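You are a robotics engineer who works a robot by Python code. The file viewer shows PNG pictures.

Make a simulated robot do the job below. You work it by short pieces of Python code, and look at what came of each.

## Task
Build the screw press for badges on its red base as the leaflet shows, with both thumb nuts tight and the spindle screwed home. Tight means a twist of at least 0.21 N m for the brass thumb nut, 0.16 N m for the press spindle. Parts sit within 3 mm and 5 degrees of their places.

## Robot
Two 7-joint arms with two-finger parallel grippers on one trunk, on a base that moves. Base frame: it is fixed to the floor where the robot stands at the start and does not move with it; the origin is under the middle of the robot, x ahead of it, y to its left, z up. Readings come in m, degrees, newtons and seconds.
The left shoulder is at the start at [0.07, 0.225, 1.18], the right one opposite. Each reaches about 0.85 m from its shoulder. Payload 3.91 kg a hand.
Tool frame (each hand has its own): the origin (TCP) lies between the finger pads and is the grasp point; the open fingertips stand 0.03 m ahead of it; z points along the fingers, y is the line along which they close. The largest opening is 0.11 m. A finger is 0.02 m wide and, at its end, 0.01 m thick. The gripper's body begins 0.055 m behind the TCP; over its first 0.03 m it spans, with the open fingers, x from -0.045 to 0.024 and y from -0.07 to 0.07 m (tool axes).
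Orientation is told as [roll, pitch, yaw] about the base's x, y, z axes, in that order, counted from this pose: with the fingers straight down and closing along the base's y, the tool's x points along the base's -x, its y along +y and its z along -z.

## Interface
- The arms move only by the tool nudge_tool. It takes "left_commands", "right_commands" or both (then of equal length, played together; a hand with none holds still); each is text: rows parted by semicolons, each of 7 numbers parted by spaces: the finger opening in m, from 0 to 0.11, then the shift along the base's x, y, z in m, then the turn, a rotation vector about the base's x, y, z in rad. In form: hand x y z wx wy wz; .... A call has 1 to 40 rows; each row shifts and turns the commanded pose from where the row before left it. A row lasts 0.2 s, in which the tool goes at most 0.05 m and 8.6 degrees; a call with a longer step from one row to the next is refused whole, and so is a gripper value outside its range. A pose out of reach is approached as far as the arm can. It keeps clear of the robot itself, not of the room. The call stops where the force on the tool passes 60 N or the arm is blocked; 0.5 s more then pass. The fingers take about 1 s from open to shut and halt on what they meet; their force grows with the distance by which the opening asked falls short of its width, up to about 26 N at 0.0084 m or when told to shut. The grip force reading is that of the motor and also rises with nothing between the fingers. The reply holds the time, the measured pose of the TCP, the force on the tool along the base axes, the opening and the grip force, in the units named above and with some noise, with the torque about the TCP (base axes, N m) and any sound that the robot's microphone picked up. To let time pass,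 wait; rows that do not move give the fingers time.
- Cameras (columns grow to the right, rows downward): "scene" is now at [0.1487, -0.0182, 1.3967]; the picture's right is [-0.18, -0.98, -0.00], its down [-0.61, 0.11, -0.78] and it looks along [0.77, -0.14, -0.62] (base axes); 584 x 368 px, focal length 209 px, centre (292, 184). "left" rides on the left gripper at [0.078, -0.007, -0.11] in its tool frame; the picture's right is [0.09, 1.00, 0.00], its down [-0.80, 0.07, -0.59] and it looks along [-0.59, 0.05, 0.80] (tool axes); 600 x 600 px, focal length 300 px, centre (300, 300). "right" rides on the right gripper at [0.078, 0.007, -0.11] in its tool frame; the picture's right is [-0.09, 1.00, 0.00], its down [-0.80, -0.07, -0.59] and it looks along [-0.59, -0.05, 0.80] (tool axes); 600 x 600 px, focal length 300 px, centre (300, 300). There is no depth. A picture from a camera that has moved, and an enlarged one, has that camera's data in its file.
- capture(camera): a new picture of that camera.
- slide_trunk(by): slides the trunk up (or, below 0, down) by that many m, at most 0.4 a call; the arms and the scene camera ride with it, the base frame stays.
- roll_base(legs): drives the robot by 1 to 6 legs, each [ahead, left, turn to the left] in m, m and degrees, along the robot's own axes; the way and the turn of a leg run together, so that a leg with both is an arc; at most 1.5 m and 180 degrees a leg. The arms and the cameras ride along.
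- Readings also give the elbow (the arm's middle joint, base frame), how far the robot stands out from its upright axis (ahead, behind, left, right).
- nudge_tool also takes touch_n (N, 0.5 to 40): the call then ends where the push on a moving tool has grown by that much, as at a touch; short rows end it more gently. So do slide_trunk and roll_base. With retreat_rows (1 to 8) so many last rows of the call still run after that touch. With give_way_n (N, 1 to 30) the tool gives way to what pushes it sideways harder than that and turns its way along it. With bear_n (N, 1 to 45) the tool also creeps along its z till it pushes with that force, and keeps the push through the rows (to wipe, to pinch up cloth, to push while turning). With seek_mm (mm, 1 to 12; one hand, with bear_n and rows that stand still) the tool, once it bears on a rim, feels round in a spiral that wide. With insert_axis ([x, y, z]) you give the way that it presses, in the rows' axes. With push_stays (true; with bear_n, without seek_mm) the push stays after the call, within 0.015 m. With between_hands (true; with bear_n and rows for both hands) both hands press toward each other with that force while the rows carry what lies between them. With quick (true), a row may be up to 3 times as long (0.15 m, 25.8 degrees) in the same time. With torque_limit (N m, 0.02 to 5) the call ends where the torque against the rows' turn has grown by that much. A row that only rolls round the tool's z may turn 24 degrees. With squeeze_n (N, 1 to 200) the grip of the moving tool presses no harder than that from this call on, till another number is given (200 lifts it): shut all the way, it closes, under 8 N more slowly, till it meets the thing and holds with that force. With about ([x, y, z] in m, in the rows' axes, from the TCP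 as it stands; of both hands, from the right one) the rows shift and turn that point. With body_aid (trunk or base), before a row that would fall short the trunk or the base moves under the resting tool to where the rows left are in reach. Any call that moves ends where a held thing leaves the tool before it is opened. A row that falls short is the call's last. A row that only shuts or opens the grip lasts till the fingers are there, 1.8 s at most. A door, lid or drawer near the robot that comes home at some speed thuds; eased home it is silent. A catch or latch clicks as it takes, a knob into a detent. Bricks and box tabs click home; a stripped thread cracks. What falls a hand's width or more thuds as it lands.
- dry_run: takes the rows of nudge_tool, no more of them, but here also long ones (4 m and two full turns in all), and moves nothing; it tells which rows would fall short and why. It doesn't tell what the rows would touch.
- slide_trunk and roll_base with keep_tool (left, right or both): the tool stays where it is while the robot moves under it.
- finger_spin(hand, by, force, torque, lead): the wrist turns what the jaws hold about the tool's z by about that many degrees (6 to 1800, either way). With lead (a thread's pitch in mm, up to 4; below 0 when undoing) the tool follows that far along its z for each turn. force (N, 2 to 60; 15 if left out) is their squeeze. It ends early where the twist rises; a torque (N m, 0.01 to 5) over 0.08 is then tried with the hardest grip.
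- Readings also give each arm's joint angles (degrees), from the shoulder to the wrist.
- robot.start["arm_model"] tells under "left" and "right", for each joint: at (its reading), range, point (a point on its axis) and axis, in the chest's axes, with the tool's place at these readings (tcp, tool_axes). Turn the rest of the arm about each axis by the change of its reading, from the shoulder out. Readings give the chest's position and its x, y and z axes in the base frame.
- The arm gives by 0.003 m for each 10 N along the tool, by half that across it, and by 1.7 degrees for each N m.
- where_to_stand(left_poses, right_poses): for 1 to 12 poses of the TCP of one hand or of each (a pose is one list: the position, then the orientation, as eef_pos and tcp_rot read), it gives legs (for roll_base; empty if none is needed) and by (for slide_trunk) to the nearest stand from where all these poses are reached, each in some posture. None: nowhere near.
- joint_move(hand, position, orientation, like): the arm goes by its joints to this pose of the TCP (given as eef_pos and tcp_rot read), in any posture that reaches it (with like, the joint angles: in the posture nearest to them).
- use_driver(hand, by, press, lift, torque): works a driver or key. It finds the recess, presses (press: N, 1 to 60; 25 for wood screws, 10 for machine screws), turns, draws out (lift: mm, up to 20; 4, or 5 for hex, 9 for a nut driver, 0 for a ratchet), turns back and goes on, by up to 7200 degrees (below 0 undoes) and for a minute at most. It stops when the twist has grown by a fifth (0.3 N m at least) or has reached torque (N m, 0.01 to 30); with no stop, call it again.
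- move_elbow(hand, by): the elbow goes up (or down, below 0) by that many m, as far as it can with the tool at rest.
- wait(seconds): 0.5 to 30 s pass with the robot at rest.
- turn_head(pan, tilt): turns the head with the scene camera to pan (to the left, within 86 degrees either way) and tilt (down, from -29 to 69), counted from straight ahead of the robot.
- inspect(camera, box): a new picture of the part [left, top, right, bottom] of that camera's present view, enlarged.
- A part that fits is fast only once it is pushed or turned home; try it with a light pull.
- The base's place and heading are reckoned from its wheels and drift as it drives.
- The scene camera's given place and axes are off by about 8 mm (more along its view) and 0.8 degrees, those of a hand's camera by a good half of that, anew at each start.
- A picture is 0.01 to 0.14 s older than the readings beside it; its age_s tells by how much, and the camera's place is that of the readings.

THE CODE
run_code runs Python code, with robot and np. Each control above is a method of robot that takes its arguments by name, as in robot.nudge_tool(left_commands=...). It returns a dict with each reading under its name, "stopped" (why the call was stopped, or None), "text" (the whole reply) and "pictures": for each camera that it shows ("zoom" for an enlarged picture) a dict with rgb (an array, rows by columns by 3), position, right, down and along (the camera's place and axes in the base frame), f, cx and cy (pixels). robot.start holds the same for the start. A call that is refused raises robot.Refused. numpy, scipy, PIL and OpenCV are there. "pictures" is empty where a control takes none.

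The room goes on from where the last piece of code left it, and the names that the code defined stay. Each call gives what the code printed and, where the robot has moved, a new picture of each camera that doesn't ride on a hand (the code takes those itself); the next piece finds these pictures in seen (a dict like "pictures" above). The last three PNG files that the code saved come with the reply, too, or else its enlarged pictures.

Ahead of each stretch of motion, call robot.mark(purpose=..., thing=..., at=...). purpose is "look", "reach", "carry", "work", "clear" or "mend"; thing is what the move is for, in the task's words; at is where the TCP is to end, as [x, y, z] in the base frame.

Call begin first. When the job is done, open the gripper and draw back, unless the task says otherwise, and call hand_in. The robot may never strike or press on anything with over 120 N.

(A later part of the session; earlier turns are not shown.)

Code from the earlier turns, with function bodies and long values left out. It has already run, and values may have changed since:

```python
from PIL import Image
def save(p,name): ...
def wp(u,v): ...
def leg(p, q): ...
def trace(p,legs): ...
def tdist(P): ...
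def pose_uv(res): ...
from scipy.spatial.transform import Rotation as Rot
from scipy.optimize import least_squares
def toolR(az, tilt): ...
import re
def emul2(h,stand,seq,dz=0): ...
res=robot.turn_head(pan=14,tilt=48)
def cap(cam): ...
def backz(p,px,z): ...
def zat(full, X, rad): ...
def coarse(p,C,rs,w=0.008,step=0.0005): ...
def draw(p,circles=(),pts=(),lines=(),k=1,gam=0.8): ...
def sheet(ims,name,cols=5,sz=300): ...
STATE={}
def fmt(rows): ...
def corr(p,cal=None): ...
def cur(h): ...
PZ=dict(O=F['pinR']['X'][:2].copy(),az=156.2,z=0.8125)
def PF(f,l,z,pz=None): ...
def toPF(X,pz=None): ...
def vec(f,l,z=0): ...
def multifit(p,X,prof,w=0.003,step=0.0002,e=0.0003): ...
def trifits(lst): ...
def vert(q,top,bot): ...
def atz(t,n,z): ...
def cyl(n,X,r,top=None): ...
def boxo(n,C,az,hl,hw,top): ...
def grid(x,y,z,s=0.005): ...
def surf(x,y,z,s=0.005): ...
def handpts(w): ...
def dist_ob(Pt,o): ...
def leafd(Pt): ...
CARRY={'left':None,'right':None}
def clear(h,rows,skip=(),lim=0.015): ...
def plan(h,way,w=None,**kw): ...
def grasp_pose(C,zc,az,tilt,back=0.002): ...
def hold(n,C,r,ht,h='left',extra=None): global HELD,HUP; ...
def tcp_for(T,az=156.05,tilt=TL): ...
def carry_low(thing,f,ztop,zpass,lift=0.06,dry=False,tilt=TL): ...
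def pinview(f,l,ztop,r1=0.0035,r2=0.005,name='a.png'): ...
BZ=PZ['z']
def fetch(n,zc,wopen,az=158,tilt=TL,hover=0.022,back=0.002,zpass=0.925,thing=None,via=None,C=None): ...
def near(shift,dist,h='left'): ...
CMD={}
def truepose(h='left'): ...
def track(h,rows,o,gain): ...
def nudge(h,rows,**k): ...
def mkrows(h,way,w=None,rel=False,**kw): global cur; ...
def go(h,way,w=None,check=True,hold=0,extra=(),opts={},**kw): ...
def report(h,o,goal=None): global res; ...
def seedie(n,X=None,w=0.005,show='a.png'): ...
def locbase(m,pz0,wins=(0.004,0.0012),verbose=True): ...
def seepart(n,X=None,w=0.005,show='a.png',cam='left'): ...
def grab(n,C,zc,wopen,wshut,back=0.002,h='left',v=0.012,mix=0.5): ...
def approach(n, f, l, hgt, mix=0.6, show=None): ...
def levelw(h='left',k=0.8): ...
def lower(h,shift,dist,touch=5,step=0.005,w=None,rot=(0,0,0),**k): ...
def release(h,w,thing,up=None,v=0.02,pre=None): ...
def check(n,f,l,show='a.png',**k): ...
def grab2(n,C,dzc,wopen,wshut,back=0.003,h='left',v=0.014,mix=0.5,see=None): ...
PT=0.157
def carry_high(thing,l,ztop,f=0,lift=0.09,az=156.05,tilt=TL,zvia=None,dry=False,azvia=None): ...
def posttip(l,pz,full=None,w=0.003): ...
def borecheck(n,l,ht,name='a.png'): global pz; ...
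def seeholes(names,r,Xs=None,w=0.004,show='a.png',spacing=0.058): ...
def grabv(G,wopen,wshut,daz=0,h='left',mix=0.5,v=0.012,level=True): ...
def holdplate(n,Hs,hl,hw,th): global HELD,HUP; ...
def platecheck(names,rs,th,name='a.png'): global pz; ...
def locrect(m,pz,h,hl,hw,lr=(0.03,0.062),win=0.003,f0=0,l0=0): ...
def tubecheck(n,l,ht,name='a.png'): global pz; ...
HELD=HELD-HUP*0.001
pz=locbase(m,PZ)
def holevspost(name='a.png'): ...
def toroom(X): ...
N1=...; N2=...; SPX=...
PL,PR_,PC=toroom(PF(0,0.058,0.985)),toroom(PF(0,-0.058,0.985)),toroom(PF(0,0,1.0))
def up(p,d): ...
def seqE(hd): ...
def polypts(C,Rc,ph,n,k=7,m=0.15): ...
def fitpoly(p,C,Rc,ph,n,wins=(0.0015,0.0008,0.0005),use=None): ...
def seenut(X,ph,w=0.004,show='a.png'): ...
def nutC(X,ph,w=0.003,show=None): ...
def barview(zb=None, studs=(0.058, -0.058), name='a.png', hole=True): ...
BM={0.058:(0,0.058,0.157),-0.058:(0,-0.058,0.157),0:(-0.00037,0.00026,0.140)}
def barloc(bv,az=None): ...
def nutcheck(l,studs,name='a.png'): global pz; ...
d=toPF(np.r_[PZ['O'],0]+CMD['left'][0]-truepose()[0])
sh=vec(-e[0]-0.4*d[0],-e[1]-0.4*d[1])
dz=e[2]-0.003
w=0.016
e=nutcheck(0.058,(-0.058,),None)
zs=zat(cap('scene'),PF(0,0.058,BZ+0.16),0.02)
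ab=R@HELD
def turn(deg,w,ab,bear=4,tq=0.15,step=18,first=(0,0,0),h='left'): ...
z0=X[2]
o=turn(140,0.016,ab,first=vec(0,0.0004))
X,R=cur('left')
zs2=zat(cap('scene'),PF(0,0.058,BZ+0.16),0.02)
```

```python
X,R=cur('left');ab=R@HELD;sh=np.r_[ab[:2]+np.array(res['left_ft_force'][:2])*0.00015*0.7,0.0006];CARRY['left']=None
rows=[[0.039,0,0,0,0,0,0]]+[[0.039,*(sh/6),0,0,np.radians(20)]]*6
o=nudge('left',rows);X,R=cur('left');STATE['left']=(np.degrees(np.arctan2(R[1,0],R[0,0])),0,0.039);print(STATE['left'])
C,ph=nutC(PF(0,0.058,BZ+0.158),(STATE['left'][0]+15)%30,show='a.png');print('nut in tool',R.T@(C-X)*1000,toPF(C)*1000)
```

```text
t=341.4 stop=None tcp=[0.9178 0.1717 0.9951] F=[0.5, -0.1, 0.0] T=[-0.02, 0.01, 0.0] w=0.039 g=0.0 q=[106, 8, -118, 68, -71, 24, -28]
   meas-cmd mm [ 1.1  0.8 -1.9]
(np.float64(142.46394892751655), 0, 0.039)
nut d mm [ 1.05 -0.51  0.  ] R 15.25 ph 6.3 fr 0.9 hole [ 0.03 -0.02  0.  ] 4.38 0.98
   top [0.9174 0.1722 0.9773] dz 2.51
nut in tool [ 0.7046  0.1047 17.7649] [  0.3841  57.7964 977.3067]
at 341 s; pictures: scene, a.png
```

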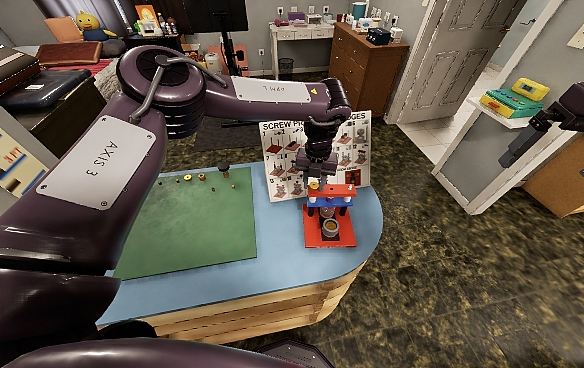

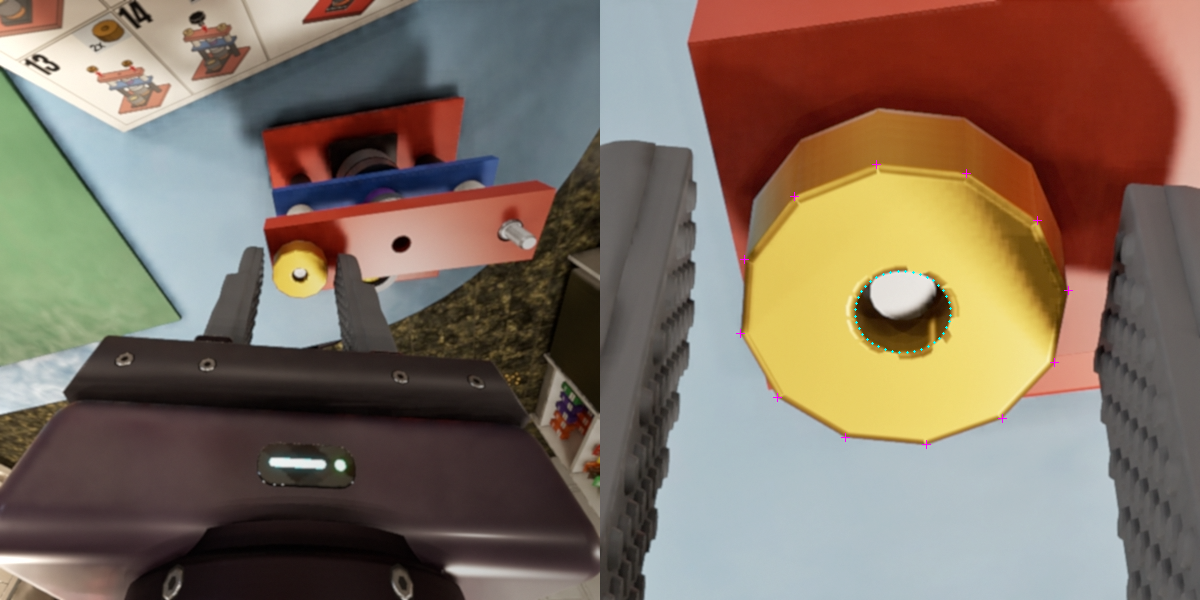

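```python
import inspect as _i
print(STATE, CMD)
p=cap('left')
save(p['rgb'],'l.png') if False else None
```

```text
{'left': (np.float64(142.46394892751655), 0, 0.039), 'right': (-39.30000000000001, 0, 0.11)} {'left': [array([0.9168, 0.1709, 0.997 ]), array([[-0.7898,  0.6133,  0.0061],
       [ 0.6133,  0.7898, -0.0043],
       [-0.0074,  0.0003, -1.    ]])], 'right': [array([1.2295, 0.4168, 1.2428]), array([[ 0.7754, -0.6315, -0.0002],
       [-0.6315, -0.7754, -0.0033],
       [ 0.0019,  0.0027, -1.    ]])]}
at 341 s; pictures: none, as the robot has not moved
```

```python
full=cap('left');X,R=cur('left');print(X,R)
z=zat(full,X+R@np.array([0,0,0.02]),0.035)
sc=cap('scene');zs=zat(sc,X+[0,0,-0.04],0.08)
sheet([full['rgb'],z['rgb'],zs['rgb']],'a.png',2,600)
```

```text
[0.9178 0.1717 0.9951] [[-0.793   0.6092  0.0058]
 [ 0.6093  0.793   0.0003]
 [-0.0044  0.0037 -1.    ]]
at 341 s; pictures: a.png
```

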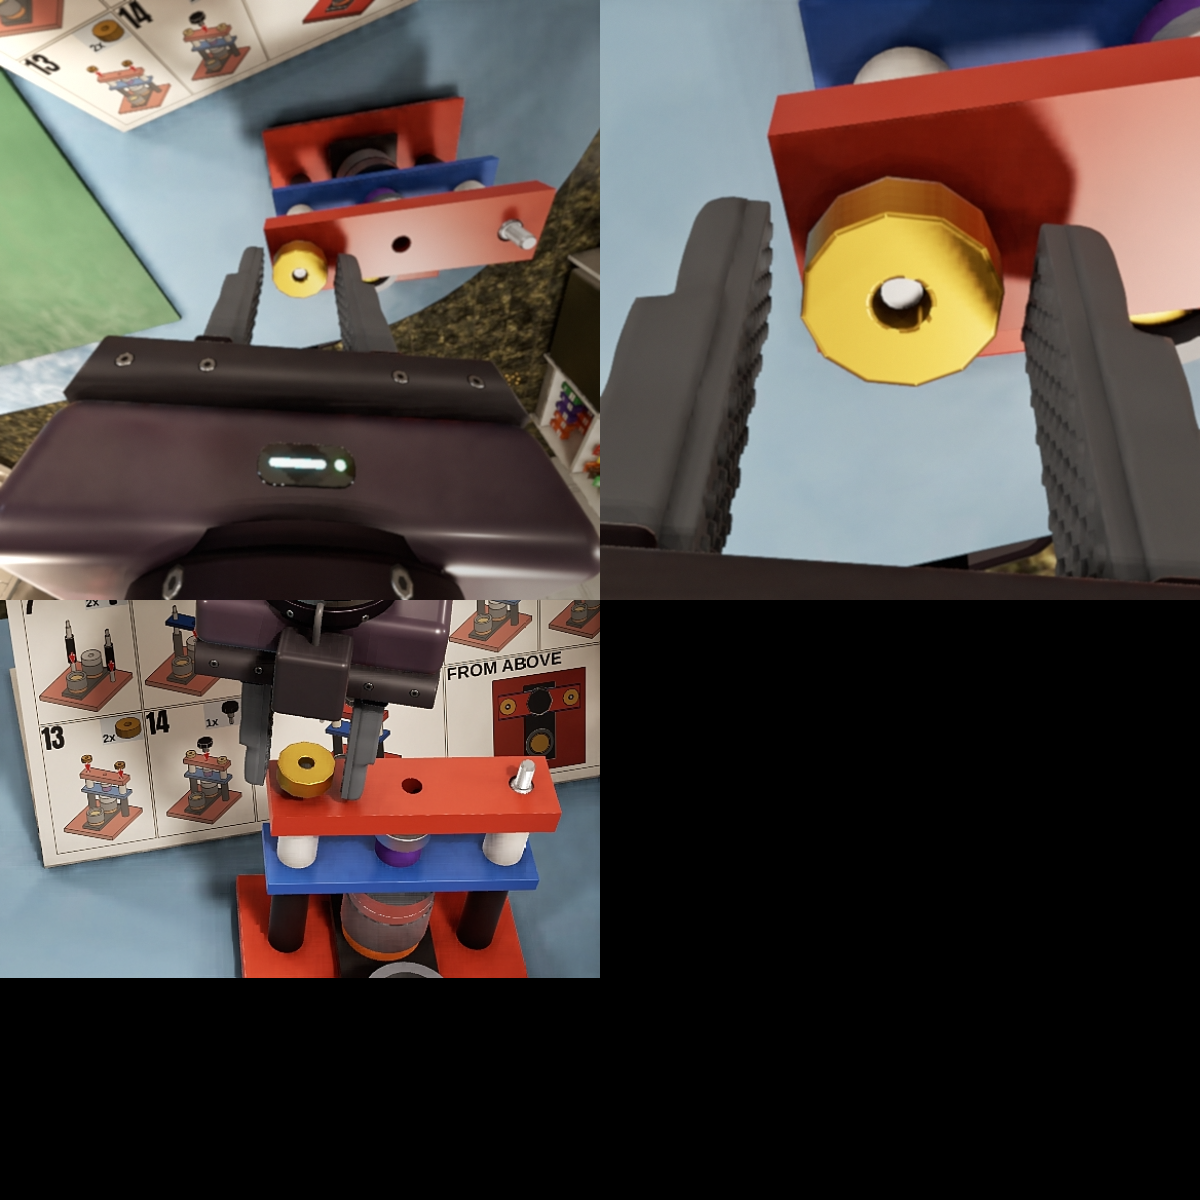

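```python
X,R=cur('left');C0=X+R@np.array([0.0007,0.0001,0.0178])
ph0=None
for ph in (0,10,20):
    pass
def nutfind(C):
    full=cap('left');p=zat(full,C,0.022);best=None
    C_=coarse(p,C,[0.0147,0.0045],0.003)
    for ph in (0,7.5,15,22.5):
        try:
            o=fitpoly(p,C_,0.0151,ph,12)
            if best is None or o['fr']>best['fr']: best=o
        except Exception as e: pass
    return nutC(best['C'],best['ph'],w=0,show='a.png')
Ca,pha=nutfind(C0)
robot.mark(purpose='work',thing='brass thumb nut',at=(X-[0,0,0.004]).tolist())
o=robot.finger_spin(hand='left',by=720,lead=1.25,force=15,torque=0.3)
print(o['text']);report('left',o)
X,R=cur('left');STATE['left']=(np.degrees(np.arctan2(R[1,0],R[0,0])),0,o['left_width']);CMD['left']=[X,R]
Cb,phb=nutfind(Ca-[0,0,0.0025]);print('descent',(Cb-Ca)*1000,pha,phb,'in tool',R.T@(Cb-X)*1000)
```

```text
nut d mm [0. 0. 0.] R 14.98 ph 6.2 fr 0.9 hole [ 0.02 -0.03  0.  ] 4.3 0.97
   top [0.9174 0.1722 0.9774] dz 0.1
time_s: 391.7
left_eef_pos: [0.9198, 0.1713, 0.9925]
left_tcp_rot: [-0.3, -0.2, -38.4]
left_ft_force: [0.5, 0.3, -0.6]
left_mean force: [0.22, -0.47, -0.35]
left_ft_torque: [0.03, 0.01, -0.03]
left_width: 0.0451
left_finger_force: 0.1
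left_joint angles: [98.6, 9.6, -105.0, 64.1, -81.6, 13.3, -34.9]
left_elbow: [0.9526, -0.1146, 1.2922]
right_eef_pos: [1.2306, 0.4181, 1.2427]
right_tcp_rot: [0.3, -0.4, 140.9]
right_ft_force: [0.0, 0.2, -0.5]
right_mean force: [-0.14, -0.03, -0.45]
right_ft_torque: [0.01, 0.0, 0.01]
right_width: 0.11
right_finger_force: 0.1
right_joint angles: [-22.9, 146.1, 30.1, 88.1, -84.3, 49.9, 117.8]
right_elbow: [1.4991, 0.2663, 1.4802]
trunk travel left (down, up): [-0.751, 0.189]
robot x, y, heading: [1.3937, -0.1546, 140.8]
stands out: [0.677, 0.265, 0.331, 0.464]
chest position: [1.3935, -0.1439, 1.2561]
chest axes: [[-0.7751, 0.6319, -0.0046], [-0.6319, -0.7751, 0.0011], [-0.0029, 0.0038, 1.0]]
head pan, tilt: [14.1, 48.0]
fingers rolled: 720.0
strokes: 6
t=391.7 stop=None tcp=[0.9193 0.1725 0.9936] F=[0.5, 0.3, -0.6] T=[0.03, 0.01, -0.03] w=0.0451 g=0.1 q=[99, 10, -105, 64, -82, 13, -35]
    {'fingers rolled': 720.0, 'strokes': 6}
nut d mm [-0.01 -0.01  0.  ] R 14.94 ph 5.6 fr 0.77 hole [ 0.07 -0.03  0.  ] 4.25 0.96
   top [0.9187 0.1728 0.9746] dz -0.31
descent [ 1.2916  0.5263 -2.8141] 6.186928881471815 5.61923457455414 in tool [ 0.661  -0.0643 19.0589]
at 392 s; pictures: scene, a.png
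```

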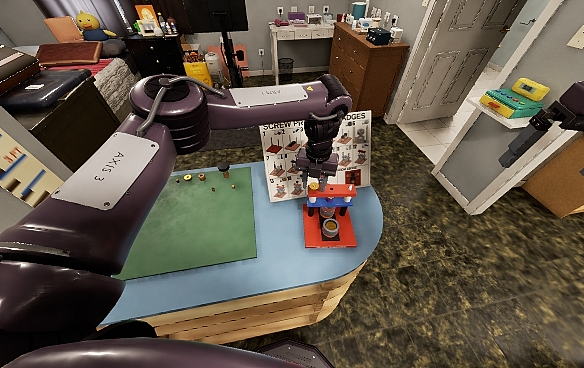

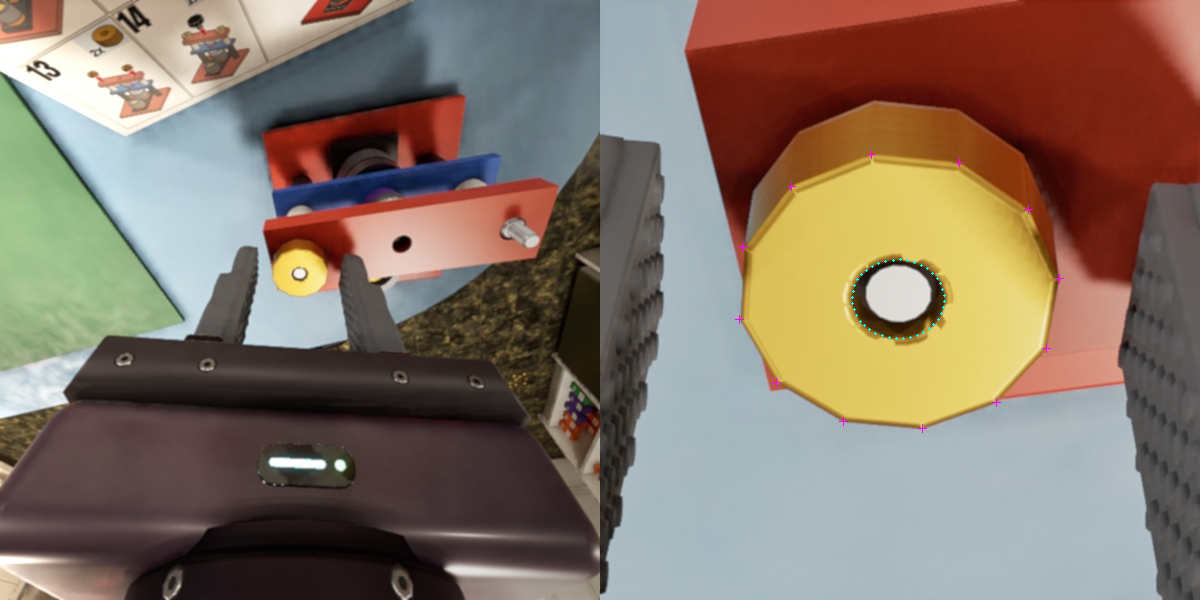

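```python
def spin(by,lead,tq,force=15):
    o=robot.finger_spin(hand='left',by=by,lead=lead,force=force,torque=tq)
    report('left',o);print([l for l in o['text'].split('\n') if not re.match(r'(left_|right_|trunk|robot x|stands|chest|head|time_s)',l)])
    X,R=cur('left');STATE['left']=(np.degrees(np.arctan2(R[1,0],R[0,0])),0,o['left_width']);CMD['left']=[X,R];return o
o=spin(1260,1.25,0.3)
X,R=cur('left');Cc,phc=nutfind(Cb-[0,0,0.002]);print('descent',(Cc-Cb)*1000,phb,phc,'in tool',R.T@(Cc-X)*1000,STATE)
```

```text
t=455.3 stop=None tcp=[0.9181 0.1719 0.9937] F=[-0.4, -0.4, 0.7] T=[-0.03, -0.04, 0.0] w=0.0451 g=0.1 q=[98, 9, -104, 63, -83, 12, -107]
    {'fingers rolled': 791.0, 'strokes': 7}
['fingers rolled: 791.0', 'strokes: 7']
nut d mm [-0.  0.  0.] R 15.02 ph 19.6 fr 0.96 hole [-0.03 -0.13  0.  ] 4.34 0.82
   top [0.9179 0.1712 0.973 ] dz 0.47
descent [-0.8243 -1.5756 -1.5279] 5.61923457455414 19.582725185801092 in tool [-0.3428  0.1823 20.713 ] {'left': (np.float64(69.96037544393253), 0, 0.0451), 'right': (-39.30000000000001, 0, 0.11)}
at 455 s; pictures: scene, a.png
```

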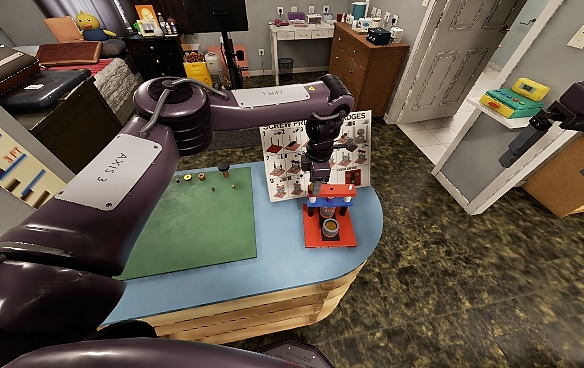

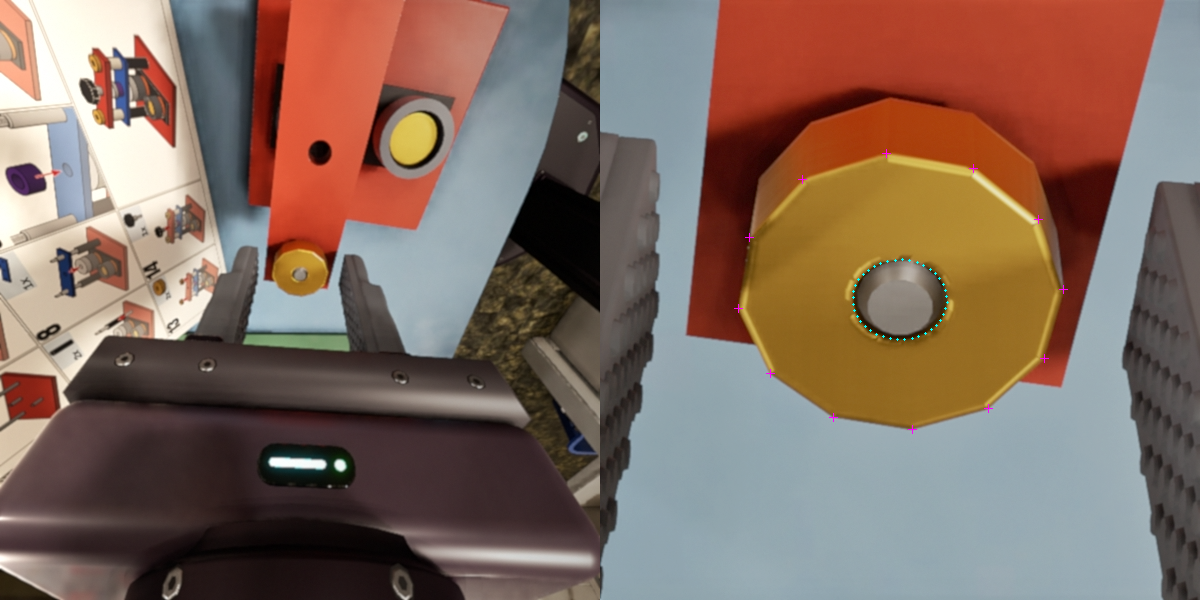

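```python
print(o['text']);print({k:v for k,v in o.items() if k not in('text','pictures')}.keys(),o['stopped'])
sc=cap('scene');zs=zat(sc,Cc-[0,0,0.02],0.05);save(zs,'b.png')
```

```text
time_s: 455.3
left_eef_pos: [0.9198, 0.172, 0.9924]
left_tcp_rot: [-0.3, -1.1, -110.2]
left_ft_force: [-0.4, -0.4, 0.7]
left_mean force: [-0.27, -0.26, 0.07]
left_ft_torque: [-0.03, -0.04, 0.0]
left_width: 0.0451
left_finger_force: 0.1
left_joint angles: [98.0, 8.9, -104.0, 62.9, -82.9, 12.1, -107.2]
left_elbow: [0.9565, -0.1119, 1.2887]
right_eef_pos: [1.2309, 0.4179, 1.2425]
right_tcp_rot: [0.3, -0.4, 140.9]
right_ft_force: [0.7, -0.5, 0.0]
right_mean force: [0.11, 0.01, 0.03]
right_ft_torque: [0.01, -0.02, 0.02]
right_width: 0.11
right_finger_force: 0.1
right_joint angles: [-22.9, 146.1, 30.1, 88.1, -84.3, 49.9, 117.8]
right_elbow: [1.4976, 0.2643, 1.4841]
trunk travel left (down, up): [-0.751, 0.189]
robot x, y, heading: [1.3937, -0.1546, 140.8]
stands out: [0.635, 0.265, 0.327, 0.465]
chest position: [1.3936, -0.1438, 1.2558]
chest axes: [[-0.7751, 0.6319, -0.0046], [-0.6319, -0.7751, 0.0012], [-0.0028, 0.0038, 1.0]]
head pan, tilt: [14.1, 48.0]
fingers rolled: 791.0
strokes: 7
dict_keys(['stopped', 'time_s', 'left_eef_pos', 'left_tcp_rot', 'left_ft_force', 'left_mean force', 'left_ft_torque', 'left_width', 'left_finger_force', 'left_joint angles', 'left_elbow', 'right_eef_pos', 'right_tcp_rot', 'right_ft_force', 'right_mean force', 'right_ft_torque', 'right_width', 'right_finger_force', 'right_joint angles', 'right_elbow', 'trunk travel left (down, up)', 'robot x, y, heading', 'stands out', 'chest position', 'chest axes', 'head pan, tilt', 'fingers rolled', 'strokes']) None
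at 455 s; pictures: b.png
```

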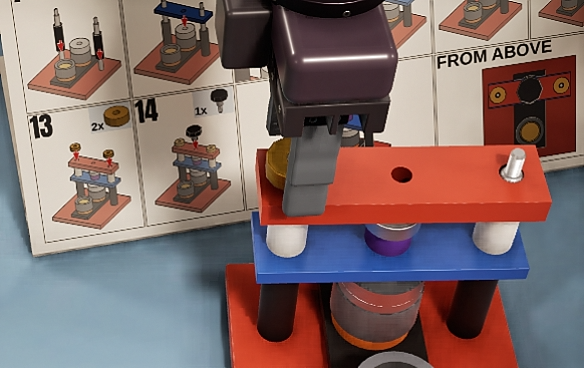

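```python
o=spin(600,1.25,0.3);print(o['stopped'])
X,R=cur('left');Cd,phd=nutfind(Cc-[0,0,0.0005]);print('descent',(Cd-Cc)*1000,phc,phd,'in tool',R.T@(Cd-X)*1000,STATE)
```

```text
t=501.2 stop=None tcp=[0.9164 0.1719 0.9934] F=[-0.1, 0.6, -0.6] T=[0.01, 0.03, 0.01] w=0.0453 g=0.0 q=[109, 6, -124, 69, -67, 28, -157]
    {'fingers rolled': 600.0, 'strokes': 4}
['fingers rolled: 600.0', 'strokes: 4']
None
nut d mm [ 0.01 -0.01  0.  ] R 15.05 ph 16.5 fr 0.93 hole [-0.05 -0.05  0.  ] 4.32 0.94
   top [0.9172 0.1719 0.9732] dz 0.72
descent [-0.7334  0.6861  0.2174] 19.582725185801092 16.47493557904056 in tool [ 1.1301 -0.1353 20.1332] {'left': (np.float64(9.981879493664342), 0, 0.0453), 'right': (-39.30000000000001, 0, 0.11)}
at 501 s; pictures: scene, a.png
```

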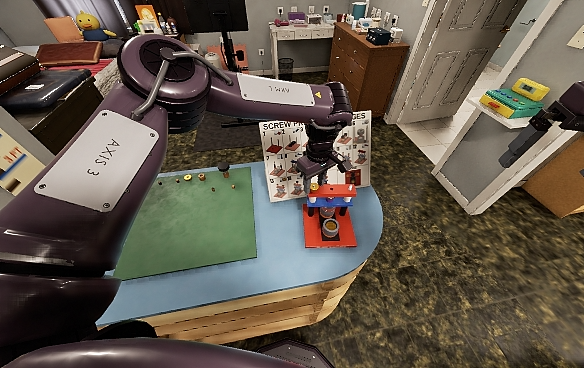

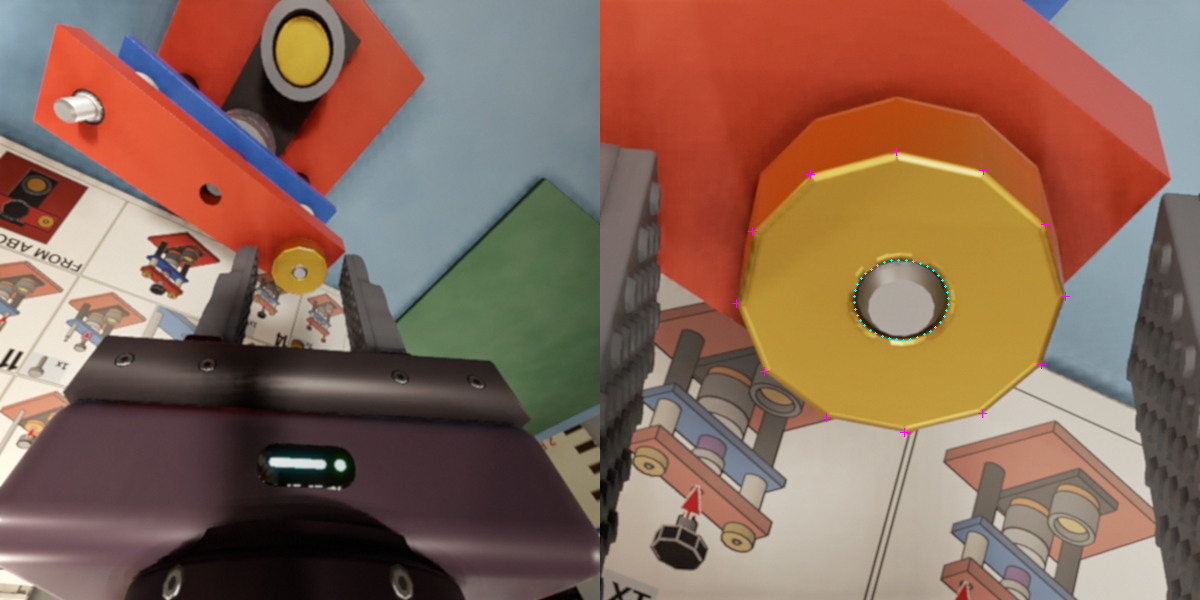

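```python
def tighten(C,ph,azw,tq=0.27,n=14,step=0.6,dz=0.0):
    X,R=cur('left');a0=STATE['left'][0];az=(ph+15)%30+30*round((azw-(ph+15)%30)/30);da=az-a0
    k=max(1,int(np.ceil(abs(da)/18)));w=STATE['left'][2];Rg=toolR(az,0);sh=(C-X)*[1,1,0]+[0,0,dz]
    lev=np.cross(R[:,2],[0,0,-1.])*0.7
    rows=[[w,*sh,*lev]]+[[w,0,0,0,0,0,np.radians(da/k)]]*k+[[0,0,0,0,0,0,0]]*2
    robot.mark(purpose='work',thing='brass thumb nut',at=(X+sh).tolist())
    o=robot.nudge_tool(left_commands=fmt(rows),squeeze_n=200);report('left',o);STATE['left']=(az,0,0.0)
    return o
o=tighten(Cd,phd,31)
X,R=cur('left');print(np.degrees(np.arctan2(R[1,0],R[0,0])))
Ce,phe=nutfind(Cd);print('in tool',R.T@(Ce-X)*1000)
```

```text
t=503.1 stop=None tcp=[0.9187 0.1726 0.9927] F=[0.6, 1.3, 1.8] T=[0.03, 0.04, -0.05] w=0.0286 g=26.2 q=[106, 8, -119, 68, -71, 25, -138]
31.59313179088917
nut d mm [-0.01  0.01  0.  ] R 14.92 ph 16.4 fr 0.98 hole [-0.01 -0.09  0.  ] 4.28 0.91
   top [0.9177 0.1719 0.9728] dz -0.46
in tool [-1.1732 -0.0234 19.9262]
at 503 s; pictures: scene, a.png
```

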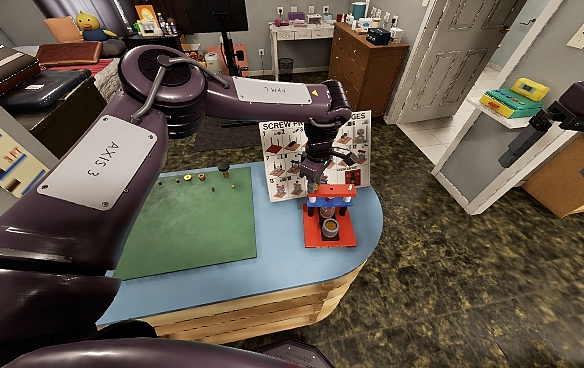

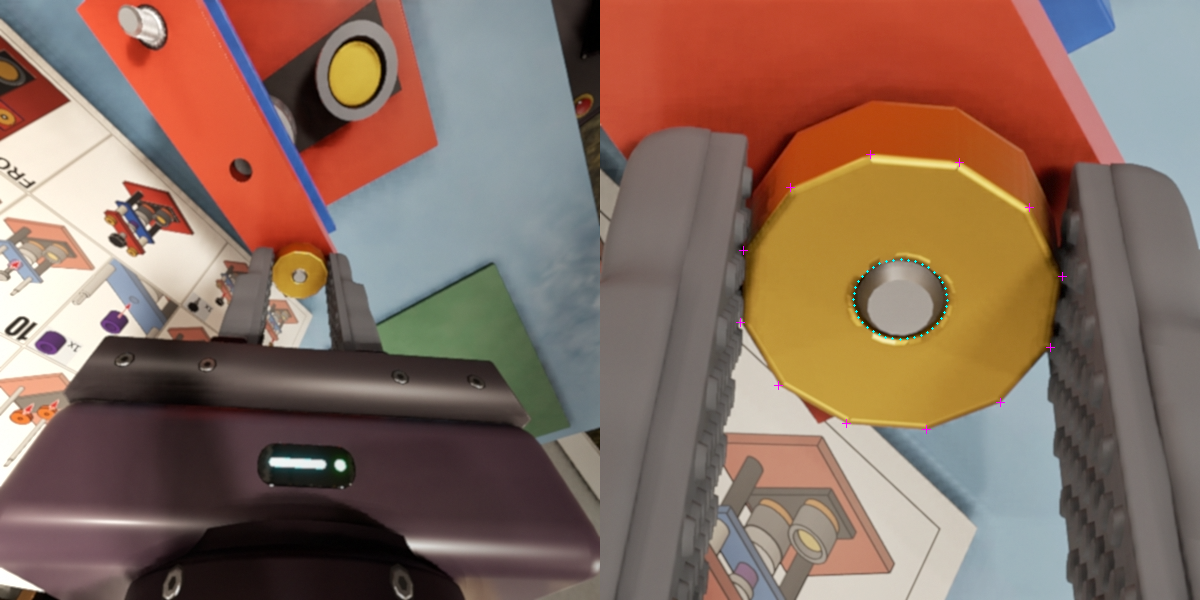

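```python
def twist(deg,n,tq,ab=(0,0,0)):
    rows=[[0,0,0,0,0,0,-np.radians(deg/n)]]*n
    X0,R0=cur('left');o=robot.nudge_tool(left_commands=fmt(rows),torque_limit=tq,about=[float(a) for a in ab]);report('left',o);X,R=cur('left')
    STATE['left']=(np.degrees(np.arctan2(R[1,0],R[0,0])),0,0.0);CMD['left']=[X,R]
    print('   turned',round(-np.degrees(Rot.from_matrix(R@R0.T).as_rotvec()[2]),2),o['stopped'],[l for l in o['text'].split('\n') if not re.match(r'(left_|right_|trunk|robot x|stands|chest|head|time_s)',l)]);return o
o=twist(8,16,0.32,(Ce-X)*[1,1,0])
Cf,phf=nutfind(Ce)
```

```text
t=508.0 stop=None tcp=[0.9177 0.1722 0.992 ] F=[0.1, -2.0, -0.6] T=[0.01, 0.01, 0.22] w=0.0289 g=26.1 q=[107, 7, -121, 68, -70, 26, -145]
   turned 7.54 None ["left joints allow a turn about the tool's z of: [40.0, -320.0]"]
nut d mm [0.   0.01 0.  ] R 14.9 ph 15.8 fr 0.94 hole [-0.02 -0.06  0.  ] 4.28 0.92
   top [0.9178 0.1721 0.9721] dz -0.67
at 508 s; pictures: scene, a.png
```

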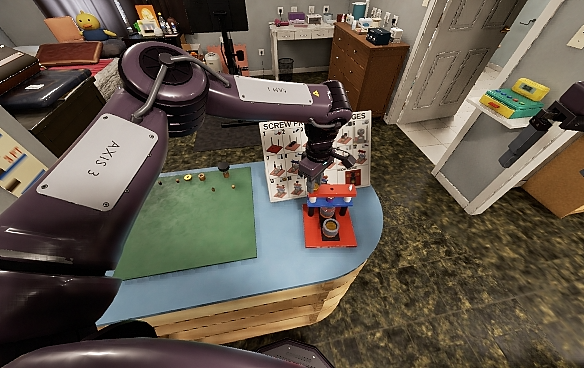

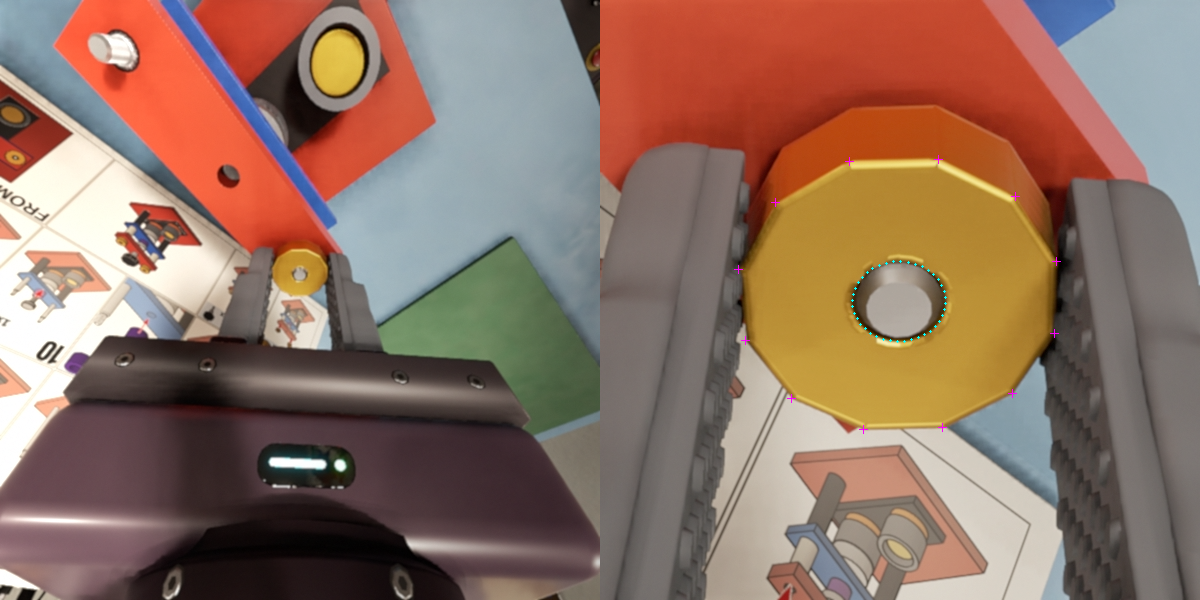

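```python
c=robot.capture(camera='left');print([k for k in c.keys()])
def tz(n=5):
    v=[]
    for i in range(n):
        o=robot.wait(seconds=0.5);v.append(o['left_ft_torque'][2])
    print('Tz',v,np.mean(v),o['left_mean force']);return np.mean(v)
tz(4)
```

```text
['stopped', 'text', 'taken', 'pictures']
Tz [0.19, 0.06, 0.13, 0.01] 0.0975 [-0.36, -2.16, -0.01]
at 510 s; pictures: scene
```

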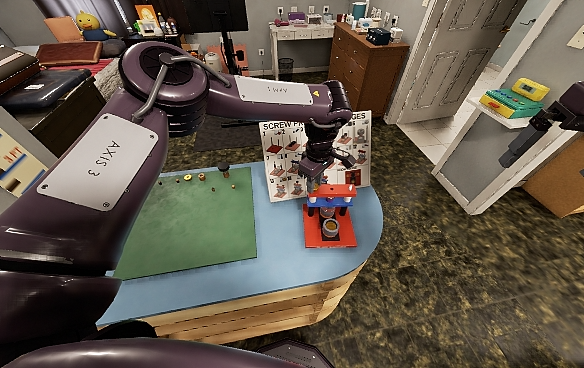

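```python
X,R=cur('left');o=twist(24,6,0.25,(Cf-X)*[1,1,0])
Cg,phg=nutfind(Cf)
```

```text
t=511.0 stop=stopped in row 3 (left hand): the torque grew by the amount  tcp=[0.9182 0.1728 0.9924] F=[-0.8, -1.7, -0.7] T=[-0.04, -0.06, -0.1] w=0.0293 g=26.0 q=[108, 6, -122, 68, -69, 26, -149]
   turned 4.33 stopped in row 3 (left hand): the torque grew by the amount asked; the commanded pose is now the measured one ["left joints allow a turn about the tool's z of: [40.0, -330.0]", 'stopped in row 3 (left hand): the torque grew by the amount asked; the commanded pose is now the measured one']
nut d mm [ 0.   -0.01  0.  ] R 15.0 ph 15.7 fr 0.9 hole [-0.05 -0.04  0.  ] 4.3 0.94
   top [0.9176 0.1723 0.9724] dz 0.3
at 511 s; pictures: scene, a.png
```

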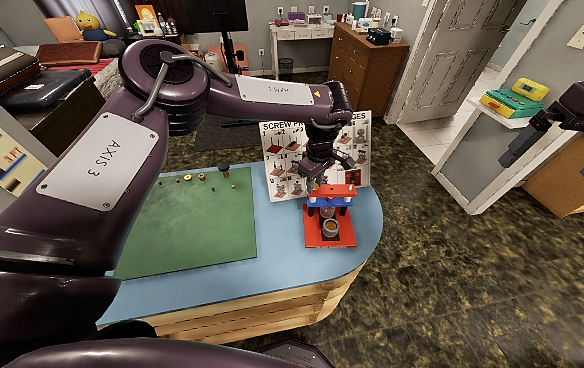

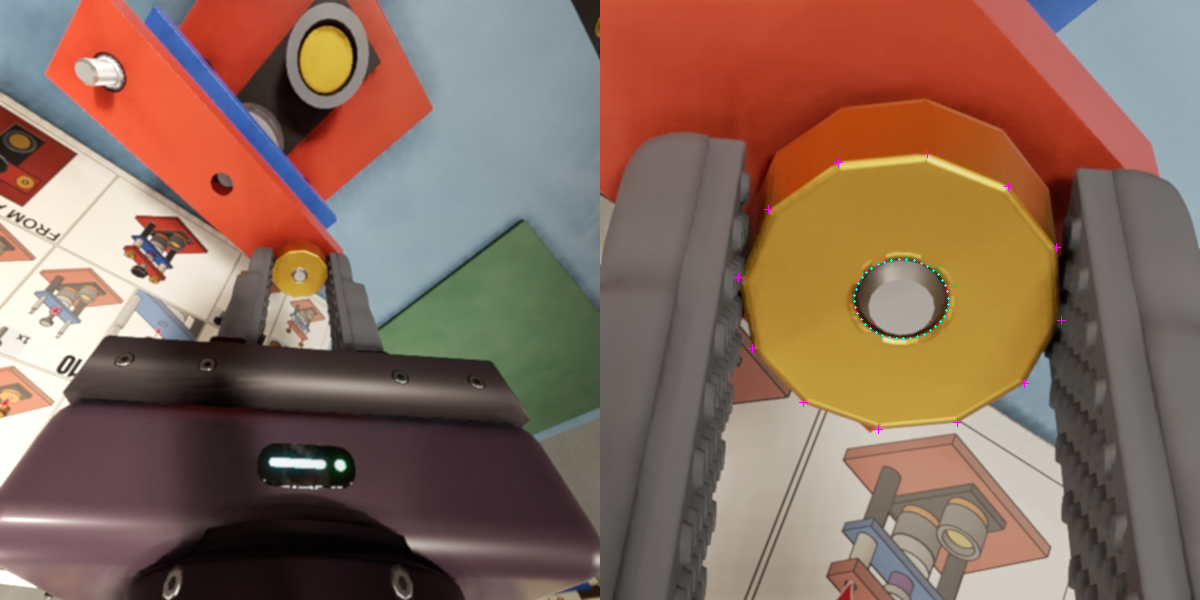

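```python
print(N2,PR_,SPX,PC,PL,N1)
print(pose_uv(res),res['chest position'])
import time
t0=time.time();ok={}
for dz in (0,0.05,-0.05):
  for hd in (125,135,145):
    line=[]
    for u in (1.365,1.385):
      for v in (0.12,0.14,0.16,0.18,0.20):
        r=emul2('left',(u,v,hd),seqE(hd)[0],dz);ok[(dz,hd,u,v)]=r;line.append('OK' if not r else ','.join(r))
    print(dz,hd,line)
print(time.time()-t0)
```

```text
(np.float64(0.5721400298586027), np.float64(-0.04872740882006376), np.float64(0.84)) (np.float64(0.8451991621065587), np.float64(0.5419368641729926), np.float64(0.985)) (np.float64(0.5746900879334101), np.float64(0.11028130416294116), np.float64(0.885)) (np.float64(0.8377792133310633), np.float64(0.4844134397254772), np.float64(1.0)) (np.float64(0.8303592645555679), np.float64(0.4268900152779616), np.float64(0.985)) (np.float64(0.8682975883838705), np.float64(-0.07423724422556355), np.float64(0.84))
(np.float64(1.3797815936328652), np.float64(0.25000720764000206), 157.4) [1.3943, -0.1442, 1.2555]
0 125 ['n2u,n2,t,Ru,t3', 's,n2u,n2,t,Ru,t2,t3,Cu', 's,n2u,n2,t,Ru,t2,spu,t3,Cu', 's,n2u,n2,t,Ru,t2,spu,t3,Cu', 's,n2u,n2,t,Ru,t2,spu,t3,Cu', 'n2u,n2,t,Ru,t3', 's,n2u,n2,t,Ru,t3,Cu', 's,n2u,n2,t,Ru,t2,t3,Cu', 's,n2u,n2,t,Ru,t2,spu,t3,Cu', 's,n2u,n2,t,Ru,t2,spu,t3,Cu']
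0 135 ['Ru,R,Ru2', 'OK', 'OK', 'n2u,t', 'n2u,n2,t,Ru,t3', 'n2,Ru,R,Ru2,spu,sp', 'n2u,n2,spu,sp', 'n2u,n2,t', 'n2u,n2', 'n2u,n2,t']
0 145 ['n2,Ru,R,Ru2,t2,spu,sp', 'n2,Ru,R,Ru2,spu,sp', 'n2u,n2,Ru,R,Ru2,spu,sp', 'n2u,n2,spu,sp', 'n2u,n2,sp', 'n2u,n2,Ru,R,Ru2,t2,spu,sp,t3,Cu,C', 'n2u,n2,Ru,R,Ru2,t2,spu,sp,t3', 'n2u,n2,Ru,R,Ru2,spu,sp,t3', 'n2u,n2,Ru,R,Ru2,spu,sp', 'n2u,n2,t,spu,sp']
0.05 125 ['n2u,t,Ru,R,Ru2,t2,sp,t3,Cu,C', 'n2u,n2,t,t3', 's,n2u,n2,t,Ru,t3,Cu', 's,n2u,n2,t,Ru,t2,t3,Cu', 's,n2u,n2,t,Ru,t2,t3,Cu', 'n2,t', 'n2u,n2,Ru,R,Ru2,t2,spu,sp,t3,Cu,C', 's,n2u,n2,t,Ru,t3', 's,n2u,n2,t,Ru,t3,Cu', 's,n2u,n2,t,Ru,t2,t3,Cu']
0.05 135 ['R', 'OK', 't', 'OK', 'n2', 'n2,Ru,R,Ru2,spu,sp', 'n2,spu,sp', 'n2u,n2,sp', 'n2u,n2,sp', 'n2u,n2,sp']
0.05 145 ['n2u,n2,Ru,R,Ru2,t2,spu,sp', 'n2u,n2,Ru,R,Ru2,spu,sp', 'n2u,n2,Ru,R,Ru2,spu,sp', 'n2u,n2,spu,sp', 'n2u,n2,sp', 'n2u,n2,t,Ru,R,Ru2,t2,spu,sp,t3,Cu,C', 'n2u,n2,t,Ru,R,Ru2,t2,spu,sp,t3', 'n2u,n2,t,Ru,R,Ru2,spu,sp,t3', 'n2u,n2,t,R,Ru2,spu,sp,t3', 'n2u,n2,t,spu,sp,t3']
-0.05 125 ['s,n2u,n2,t,Ru,t2,spu,t3,Cu', 's,n2u,n2,t,Ru,t2,spu,t3,Cu', 's,n2u,n2,t,Ru,t2,spu,t3,Cu', 's,n2u,n2,t,Ru,t2,spu,sp,t3,Cu', 's,n2u,n2,t,Ru,t2,spu,sp,t3,Cu', 's,n2u,n2,t,Ru,t2,spu,t3,Cu', 's,n2u,n2,t,Ru,t2,spu,t3,Cu', 's,n2u,n2,t,Ru,t2,spu,t3,Cu', 's,n2u,n2,t,Ru,t2,spu,t3,Cu', 's,n2u,n2,t,Ru,t2,spu,sp,t3,Cu']
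-0.05 135 ['Ru,R,Ru2', 'n2u,t', 'n2u,n2,t,Ru,t3', 'n2u,n2,t,Ru,t3', 'n2u,n2,t,Ru,t2,t3,Cu', 'n2u,n2,Ru,R,Ru2,spu,sp', 'n2u,n2,Ru,Ru2,spu,sp', 'n2u,n2,t,spu,sp', 'n2u,n2,t,spu,t3', 'n2u,n2,t,Ru,spu,t3,Cu']
-0.05 145 ['n2u,n2,Ru,R,Ru2,t2,spu,sp,Cu,C', 'n2u,n2,Ru,R,Ru2,t2,spu,sp', 'n2u,n2,Ru,R,Ru2,spu,sp', 'n2u,n2,spu,sp', 'n2u,n2,spu,sp', 'n2u,n2,Ru,R,Ru2,t2,spu,sp,t3,Cu,C', 'n2u,n2,Ru,R,Ru2,t2,spu,sp,t3,Cu', 'n2u,n2,Ru,R,Ru2,t2,spu,sp,t3', 'n2u,n2,Ru,R,Ru2,spu,sp,t3', 'n2u,n2,spu,sp']
88.11819815635681
at 511 s; pictures: scene
```

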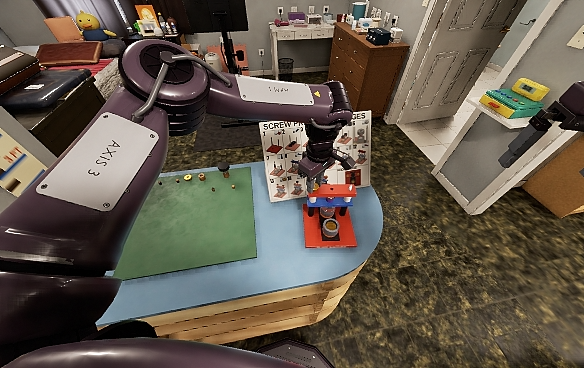

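```python
def seqF(hd):
    a1=hd+35;a2=hd-10
    return [('s',(0.72,0.12,0.98),a1,0),('n2u',up(N2,0.07),a1,0),('n2',N2,a1,0),('t',(0.68,0.13,0.97),a1-10,0),('t1',(0.80,0.36,1.03),a2,0),('Ru',up(PR_,0.045),a2,0),('R',PR_,a2,0),('Ru2',up(PR_,0.05),a2,0),('t2',(0.76,0.33,1.03),a1-20,0),('spu',up(SPX,0.06),a1,0),('sp',SPX,a1,0),('t3',(0.76,0.33,1.05),a1-20,0),('Cu',up(PC,0.06),a2,0),('C',PC,a2,0)]
t0=time.time()
for dz in (0.04,0.08):
  for hd in (128,131,134):
    for u in (1.365,1.378):
      line=[]
      for v in (0.13,0.145,0.16,0.175):
        r=emul2('left',(u,v,hd),seqF(hd),dz);line.append('OK' if not r else ','.join(r))
      print(dz,hd,u,line)
print(time.time()-t0)
```

```text
0.04 128 1.365 ['OK', 'OK', 'OK', 'OK']
0.04 128 1.378 ['OK', 'OK', 'OK', 'n2']
0.04 131 1.365 ['OK', 'OK', 'OK', 'OK']
0.04 131 1.378 ['OK', 'OK', 'OK', 'n2']
0.04 134 1.365 ['OK', 'OK', 'OK', 'OK']
0.04 134 1.378 ['n2,t', 'n2', 'n2,t', 'n2']
0.08 128 1.365 ['OK', 'OK', 'n2', 'n2']
0.08 128 1.378 ['n2', 'n2', 'n2', 'n2']
0.08 131 1.365 ['OK', 'n2', 'n2', 'n2']
0.08 131 1.378 ['n2', 'n2', 'n2', 'n2']
0.08 134 1.365 ['n2', 'n2', 'n2', 'n2']
0.08 134 1.378 ['n2,sp', 'n2,sp', 'n2,sp', 'n2,sp']
35.18203330039978
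at 511 s; pictures: scene
```

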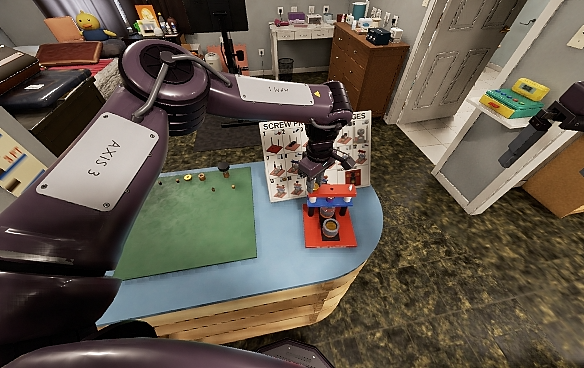

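```python
for dz in (0.0,0.02):
  for hd in (126,129,132):
    for u in (1.372,1.383):
      line=[]
      for v in (0.125,0.14,0.155,0.17):
        r=emul2('left',(u,v,hd),seqF(hd),dz);line.append('OK' if not r else ','.join(r))
      print(dz,hd,u,line)
st=(1.375,0.145,129);L=leg(pose_uv(res),st);tr=trace(pose_uv(res),[L]);print(L,tdist(tr).min())
for h in ('left','right'):
    q=res[h+'_joint angles'];print(h,q,toroom(res[h+'_eef_pos']),toroom(res[h+'_elbow']))
```

```text
0.0 126 1.372 ['s,n2u', 's,n2u', 's,n2u', 's,n2u,n2']
0.0 126 1.383 ['s', 's,n2u', 's,n2u', 's,n2u']
0.0 129 1.372 ['OK', 'OK', 's,n2u', 's,n2u']
0.0 129 1.383 ['OK', 'OK', 's', 's,n2u']
0.0 132 1.372 ['OK', 'OK', 'OK', 'OK']
0.0 132 1.383 ['OK', 'OK', 'OK', 'OK']
0.02 126 1.372 ['OK', 's,n2u', 's,n2u', 's,n2u']
0.02 126 1.383 ['OK', 's', 's,n2u', 's,n2u']
0.02 129 1.372 ['OK', 'OK', 'OK', 's']
0.02 129 1.383 ['OK', 'OK', 'OK', 'OK']
0.02 132 1.372 ['OK', 'OK', 'OK', 'OK']
0.02 132 1.383 ['OK', 'OK', 'OK', 'n2']
[-0.05968212614001053, 0.08784336297878148, -28.400000000000006] 0.2999999951049961
left [107.5, 6.4, -121.5, 68.5, -68.9, 26.4, -149.3] (np.float64(0.8314088852138091), np.float64(0.42858621721601275), 0.993) (np.float64(0.9577569555771258), np.float64(0.16927496579126958), 1.3365)
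right [-23.0, 146.1, 30.1, 88.1, -84.3, 49.9, 117.8] (np.float64(1.060727944041792), np.float64(0.7524998928430972), 1.2423) (np.float64(1.3595187815505), np.float64(0.6841106727799554), 1.4853)
at 511 s; pictures: scene
```

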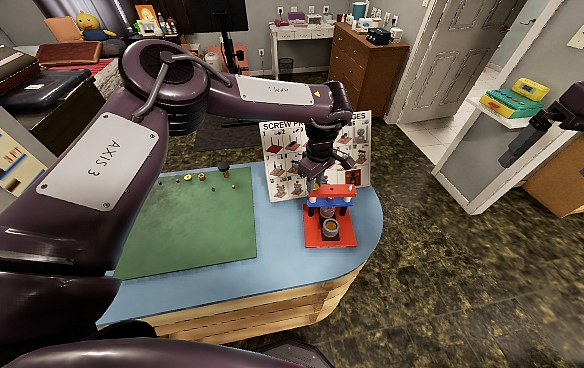

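```python
sc=cap('scene');q=corr(sc)
for px in [(475,212),(437,172),(520,125)]:
    print(np.round(toroom(backz(q,np.array([px],float),0.0)[0]),2))
X,R=cur('left');a0=STATE['left'][0];print(X,a0)
g=np.r_[wp(0.85,0.25),1.05]
way=[(*(X+[0,0,0.04]),a0+15,0),(*g,160,0)]
STATE['left']=(a0,0,0.046);CMD['left']=[X,R];CARRY['left']=None
rows,_=mkrows('left',way,w=0.046,v=0.035,rad=[0.02]);print(len(rows),clear('left',rows));print(robot.dry_run(left_commands=fmt(rows))['text'][:300]);print(np.round(rows,3))
```

```text
[0.48 1.98 0.  ]
[-0.01  1.95  0.  ]
[-0.64  3.53  0.  ]
[0.9182 0.1728 0.9924] 19.373395442711534
21 {'redP': (np.float64(7.6), 0)}
every row is in reach
[[ 0.046  0.     0.     0.007  0.     0.     0.046]
 [ 0.046 -0.    -0.     0.014  0.001  0.001  0.092]
 [ 0.046 -0.001 -0.004  0.013  0.001  0.001  0.128]
 [ 0.046 -0.001 -0.008  0.006  0.001  0.001  0.128]
 [ 0.046 -0.002 -0.01   0.002  0.001  0.001  0.128]
 [ 0.046 -0.002 -0.01   0.001  0.001  0.     0.128]
 [ 0.046 -0.002 -0.01   0.001  0.001  0.     0.128]
 [ 0.046 -0.002 -0.01   0.001  0.001  0.     0.128]
 [ 0.046 -0.002 -0.01   0.001  0.001  0.     0.128]
 [ 0.046 -0.002 -0.01   0.001  0.001  0.     0.128]
 [ 0.046 -0.002 -0.01   0.001  0.001  0.     0.128]
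 [ 0.046 -0.002 -0.01   0.001  0.001  0.     0.128]
 [ 0.046 -0.002 -0.01   0.001  0.001  0.     0.128]
 [ 0.046 -0.002 -0.01   0.001  0.001  0.     0.128]
 [ 0.046 -0.002 -0.01   0.001  0.001 -0.     0.128]
 [ 0.046 -0.002 -0.01   0.001  0.001 -0.     0.128]
 [ 0.046 -0.002 -0.01   0.001  0.001 -0.     0.128]
 [ 0.046 -0.002 -0.01   0.001  0.001 -0.     0.128]
 [ 0.046 -0.002 -0.01   0.001  0.001 -0.     0.128]
 [ 0.046 -0.001 -0.007  0.001  0.    -0.     0.092]
 [ 0.046 -0.001 -0.004  0.     0.    -0.     0.046]]
at 511 s; pictures: scene
```

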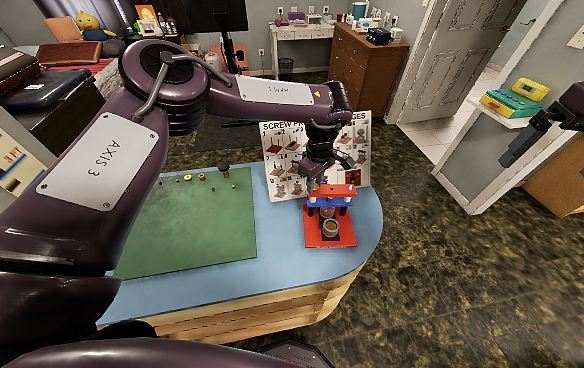

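```python
robot.mark(purpose='clear',thing='brass thumb nut',at=g.tolist())
o=nudge('left',[[0.046,0,0,0,0,0,0]]+rows)
STATE['left']=(160,0,0.046)
sc0=cap('scene');lf0=cap('left')
NUT1=PF(0,0.058,BZ+0.155)
zs=zat(sc0,PF(0,0,BZ+0.12),0.07);zl=zat(lf0,NUT1,0.03)
sheet([zs['rgb'],lf0['rgb'],zl['rgb']],'a.png',2,600)
```

```text
t=516.9 stop=None tcp=[ 0.8857 -0.0042  1.0504] F=[-0.7, -0.4, 0.4] T=[0.0, 0.01, 0.02] w=0.0461 g=0.0 q=[122, 41, -122, 103, -75, 21, -12]
   meas-cmd mm [-0.2 -0.8  0.3]
at 517 s; pictures: scene, a.png
```

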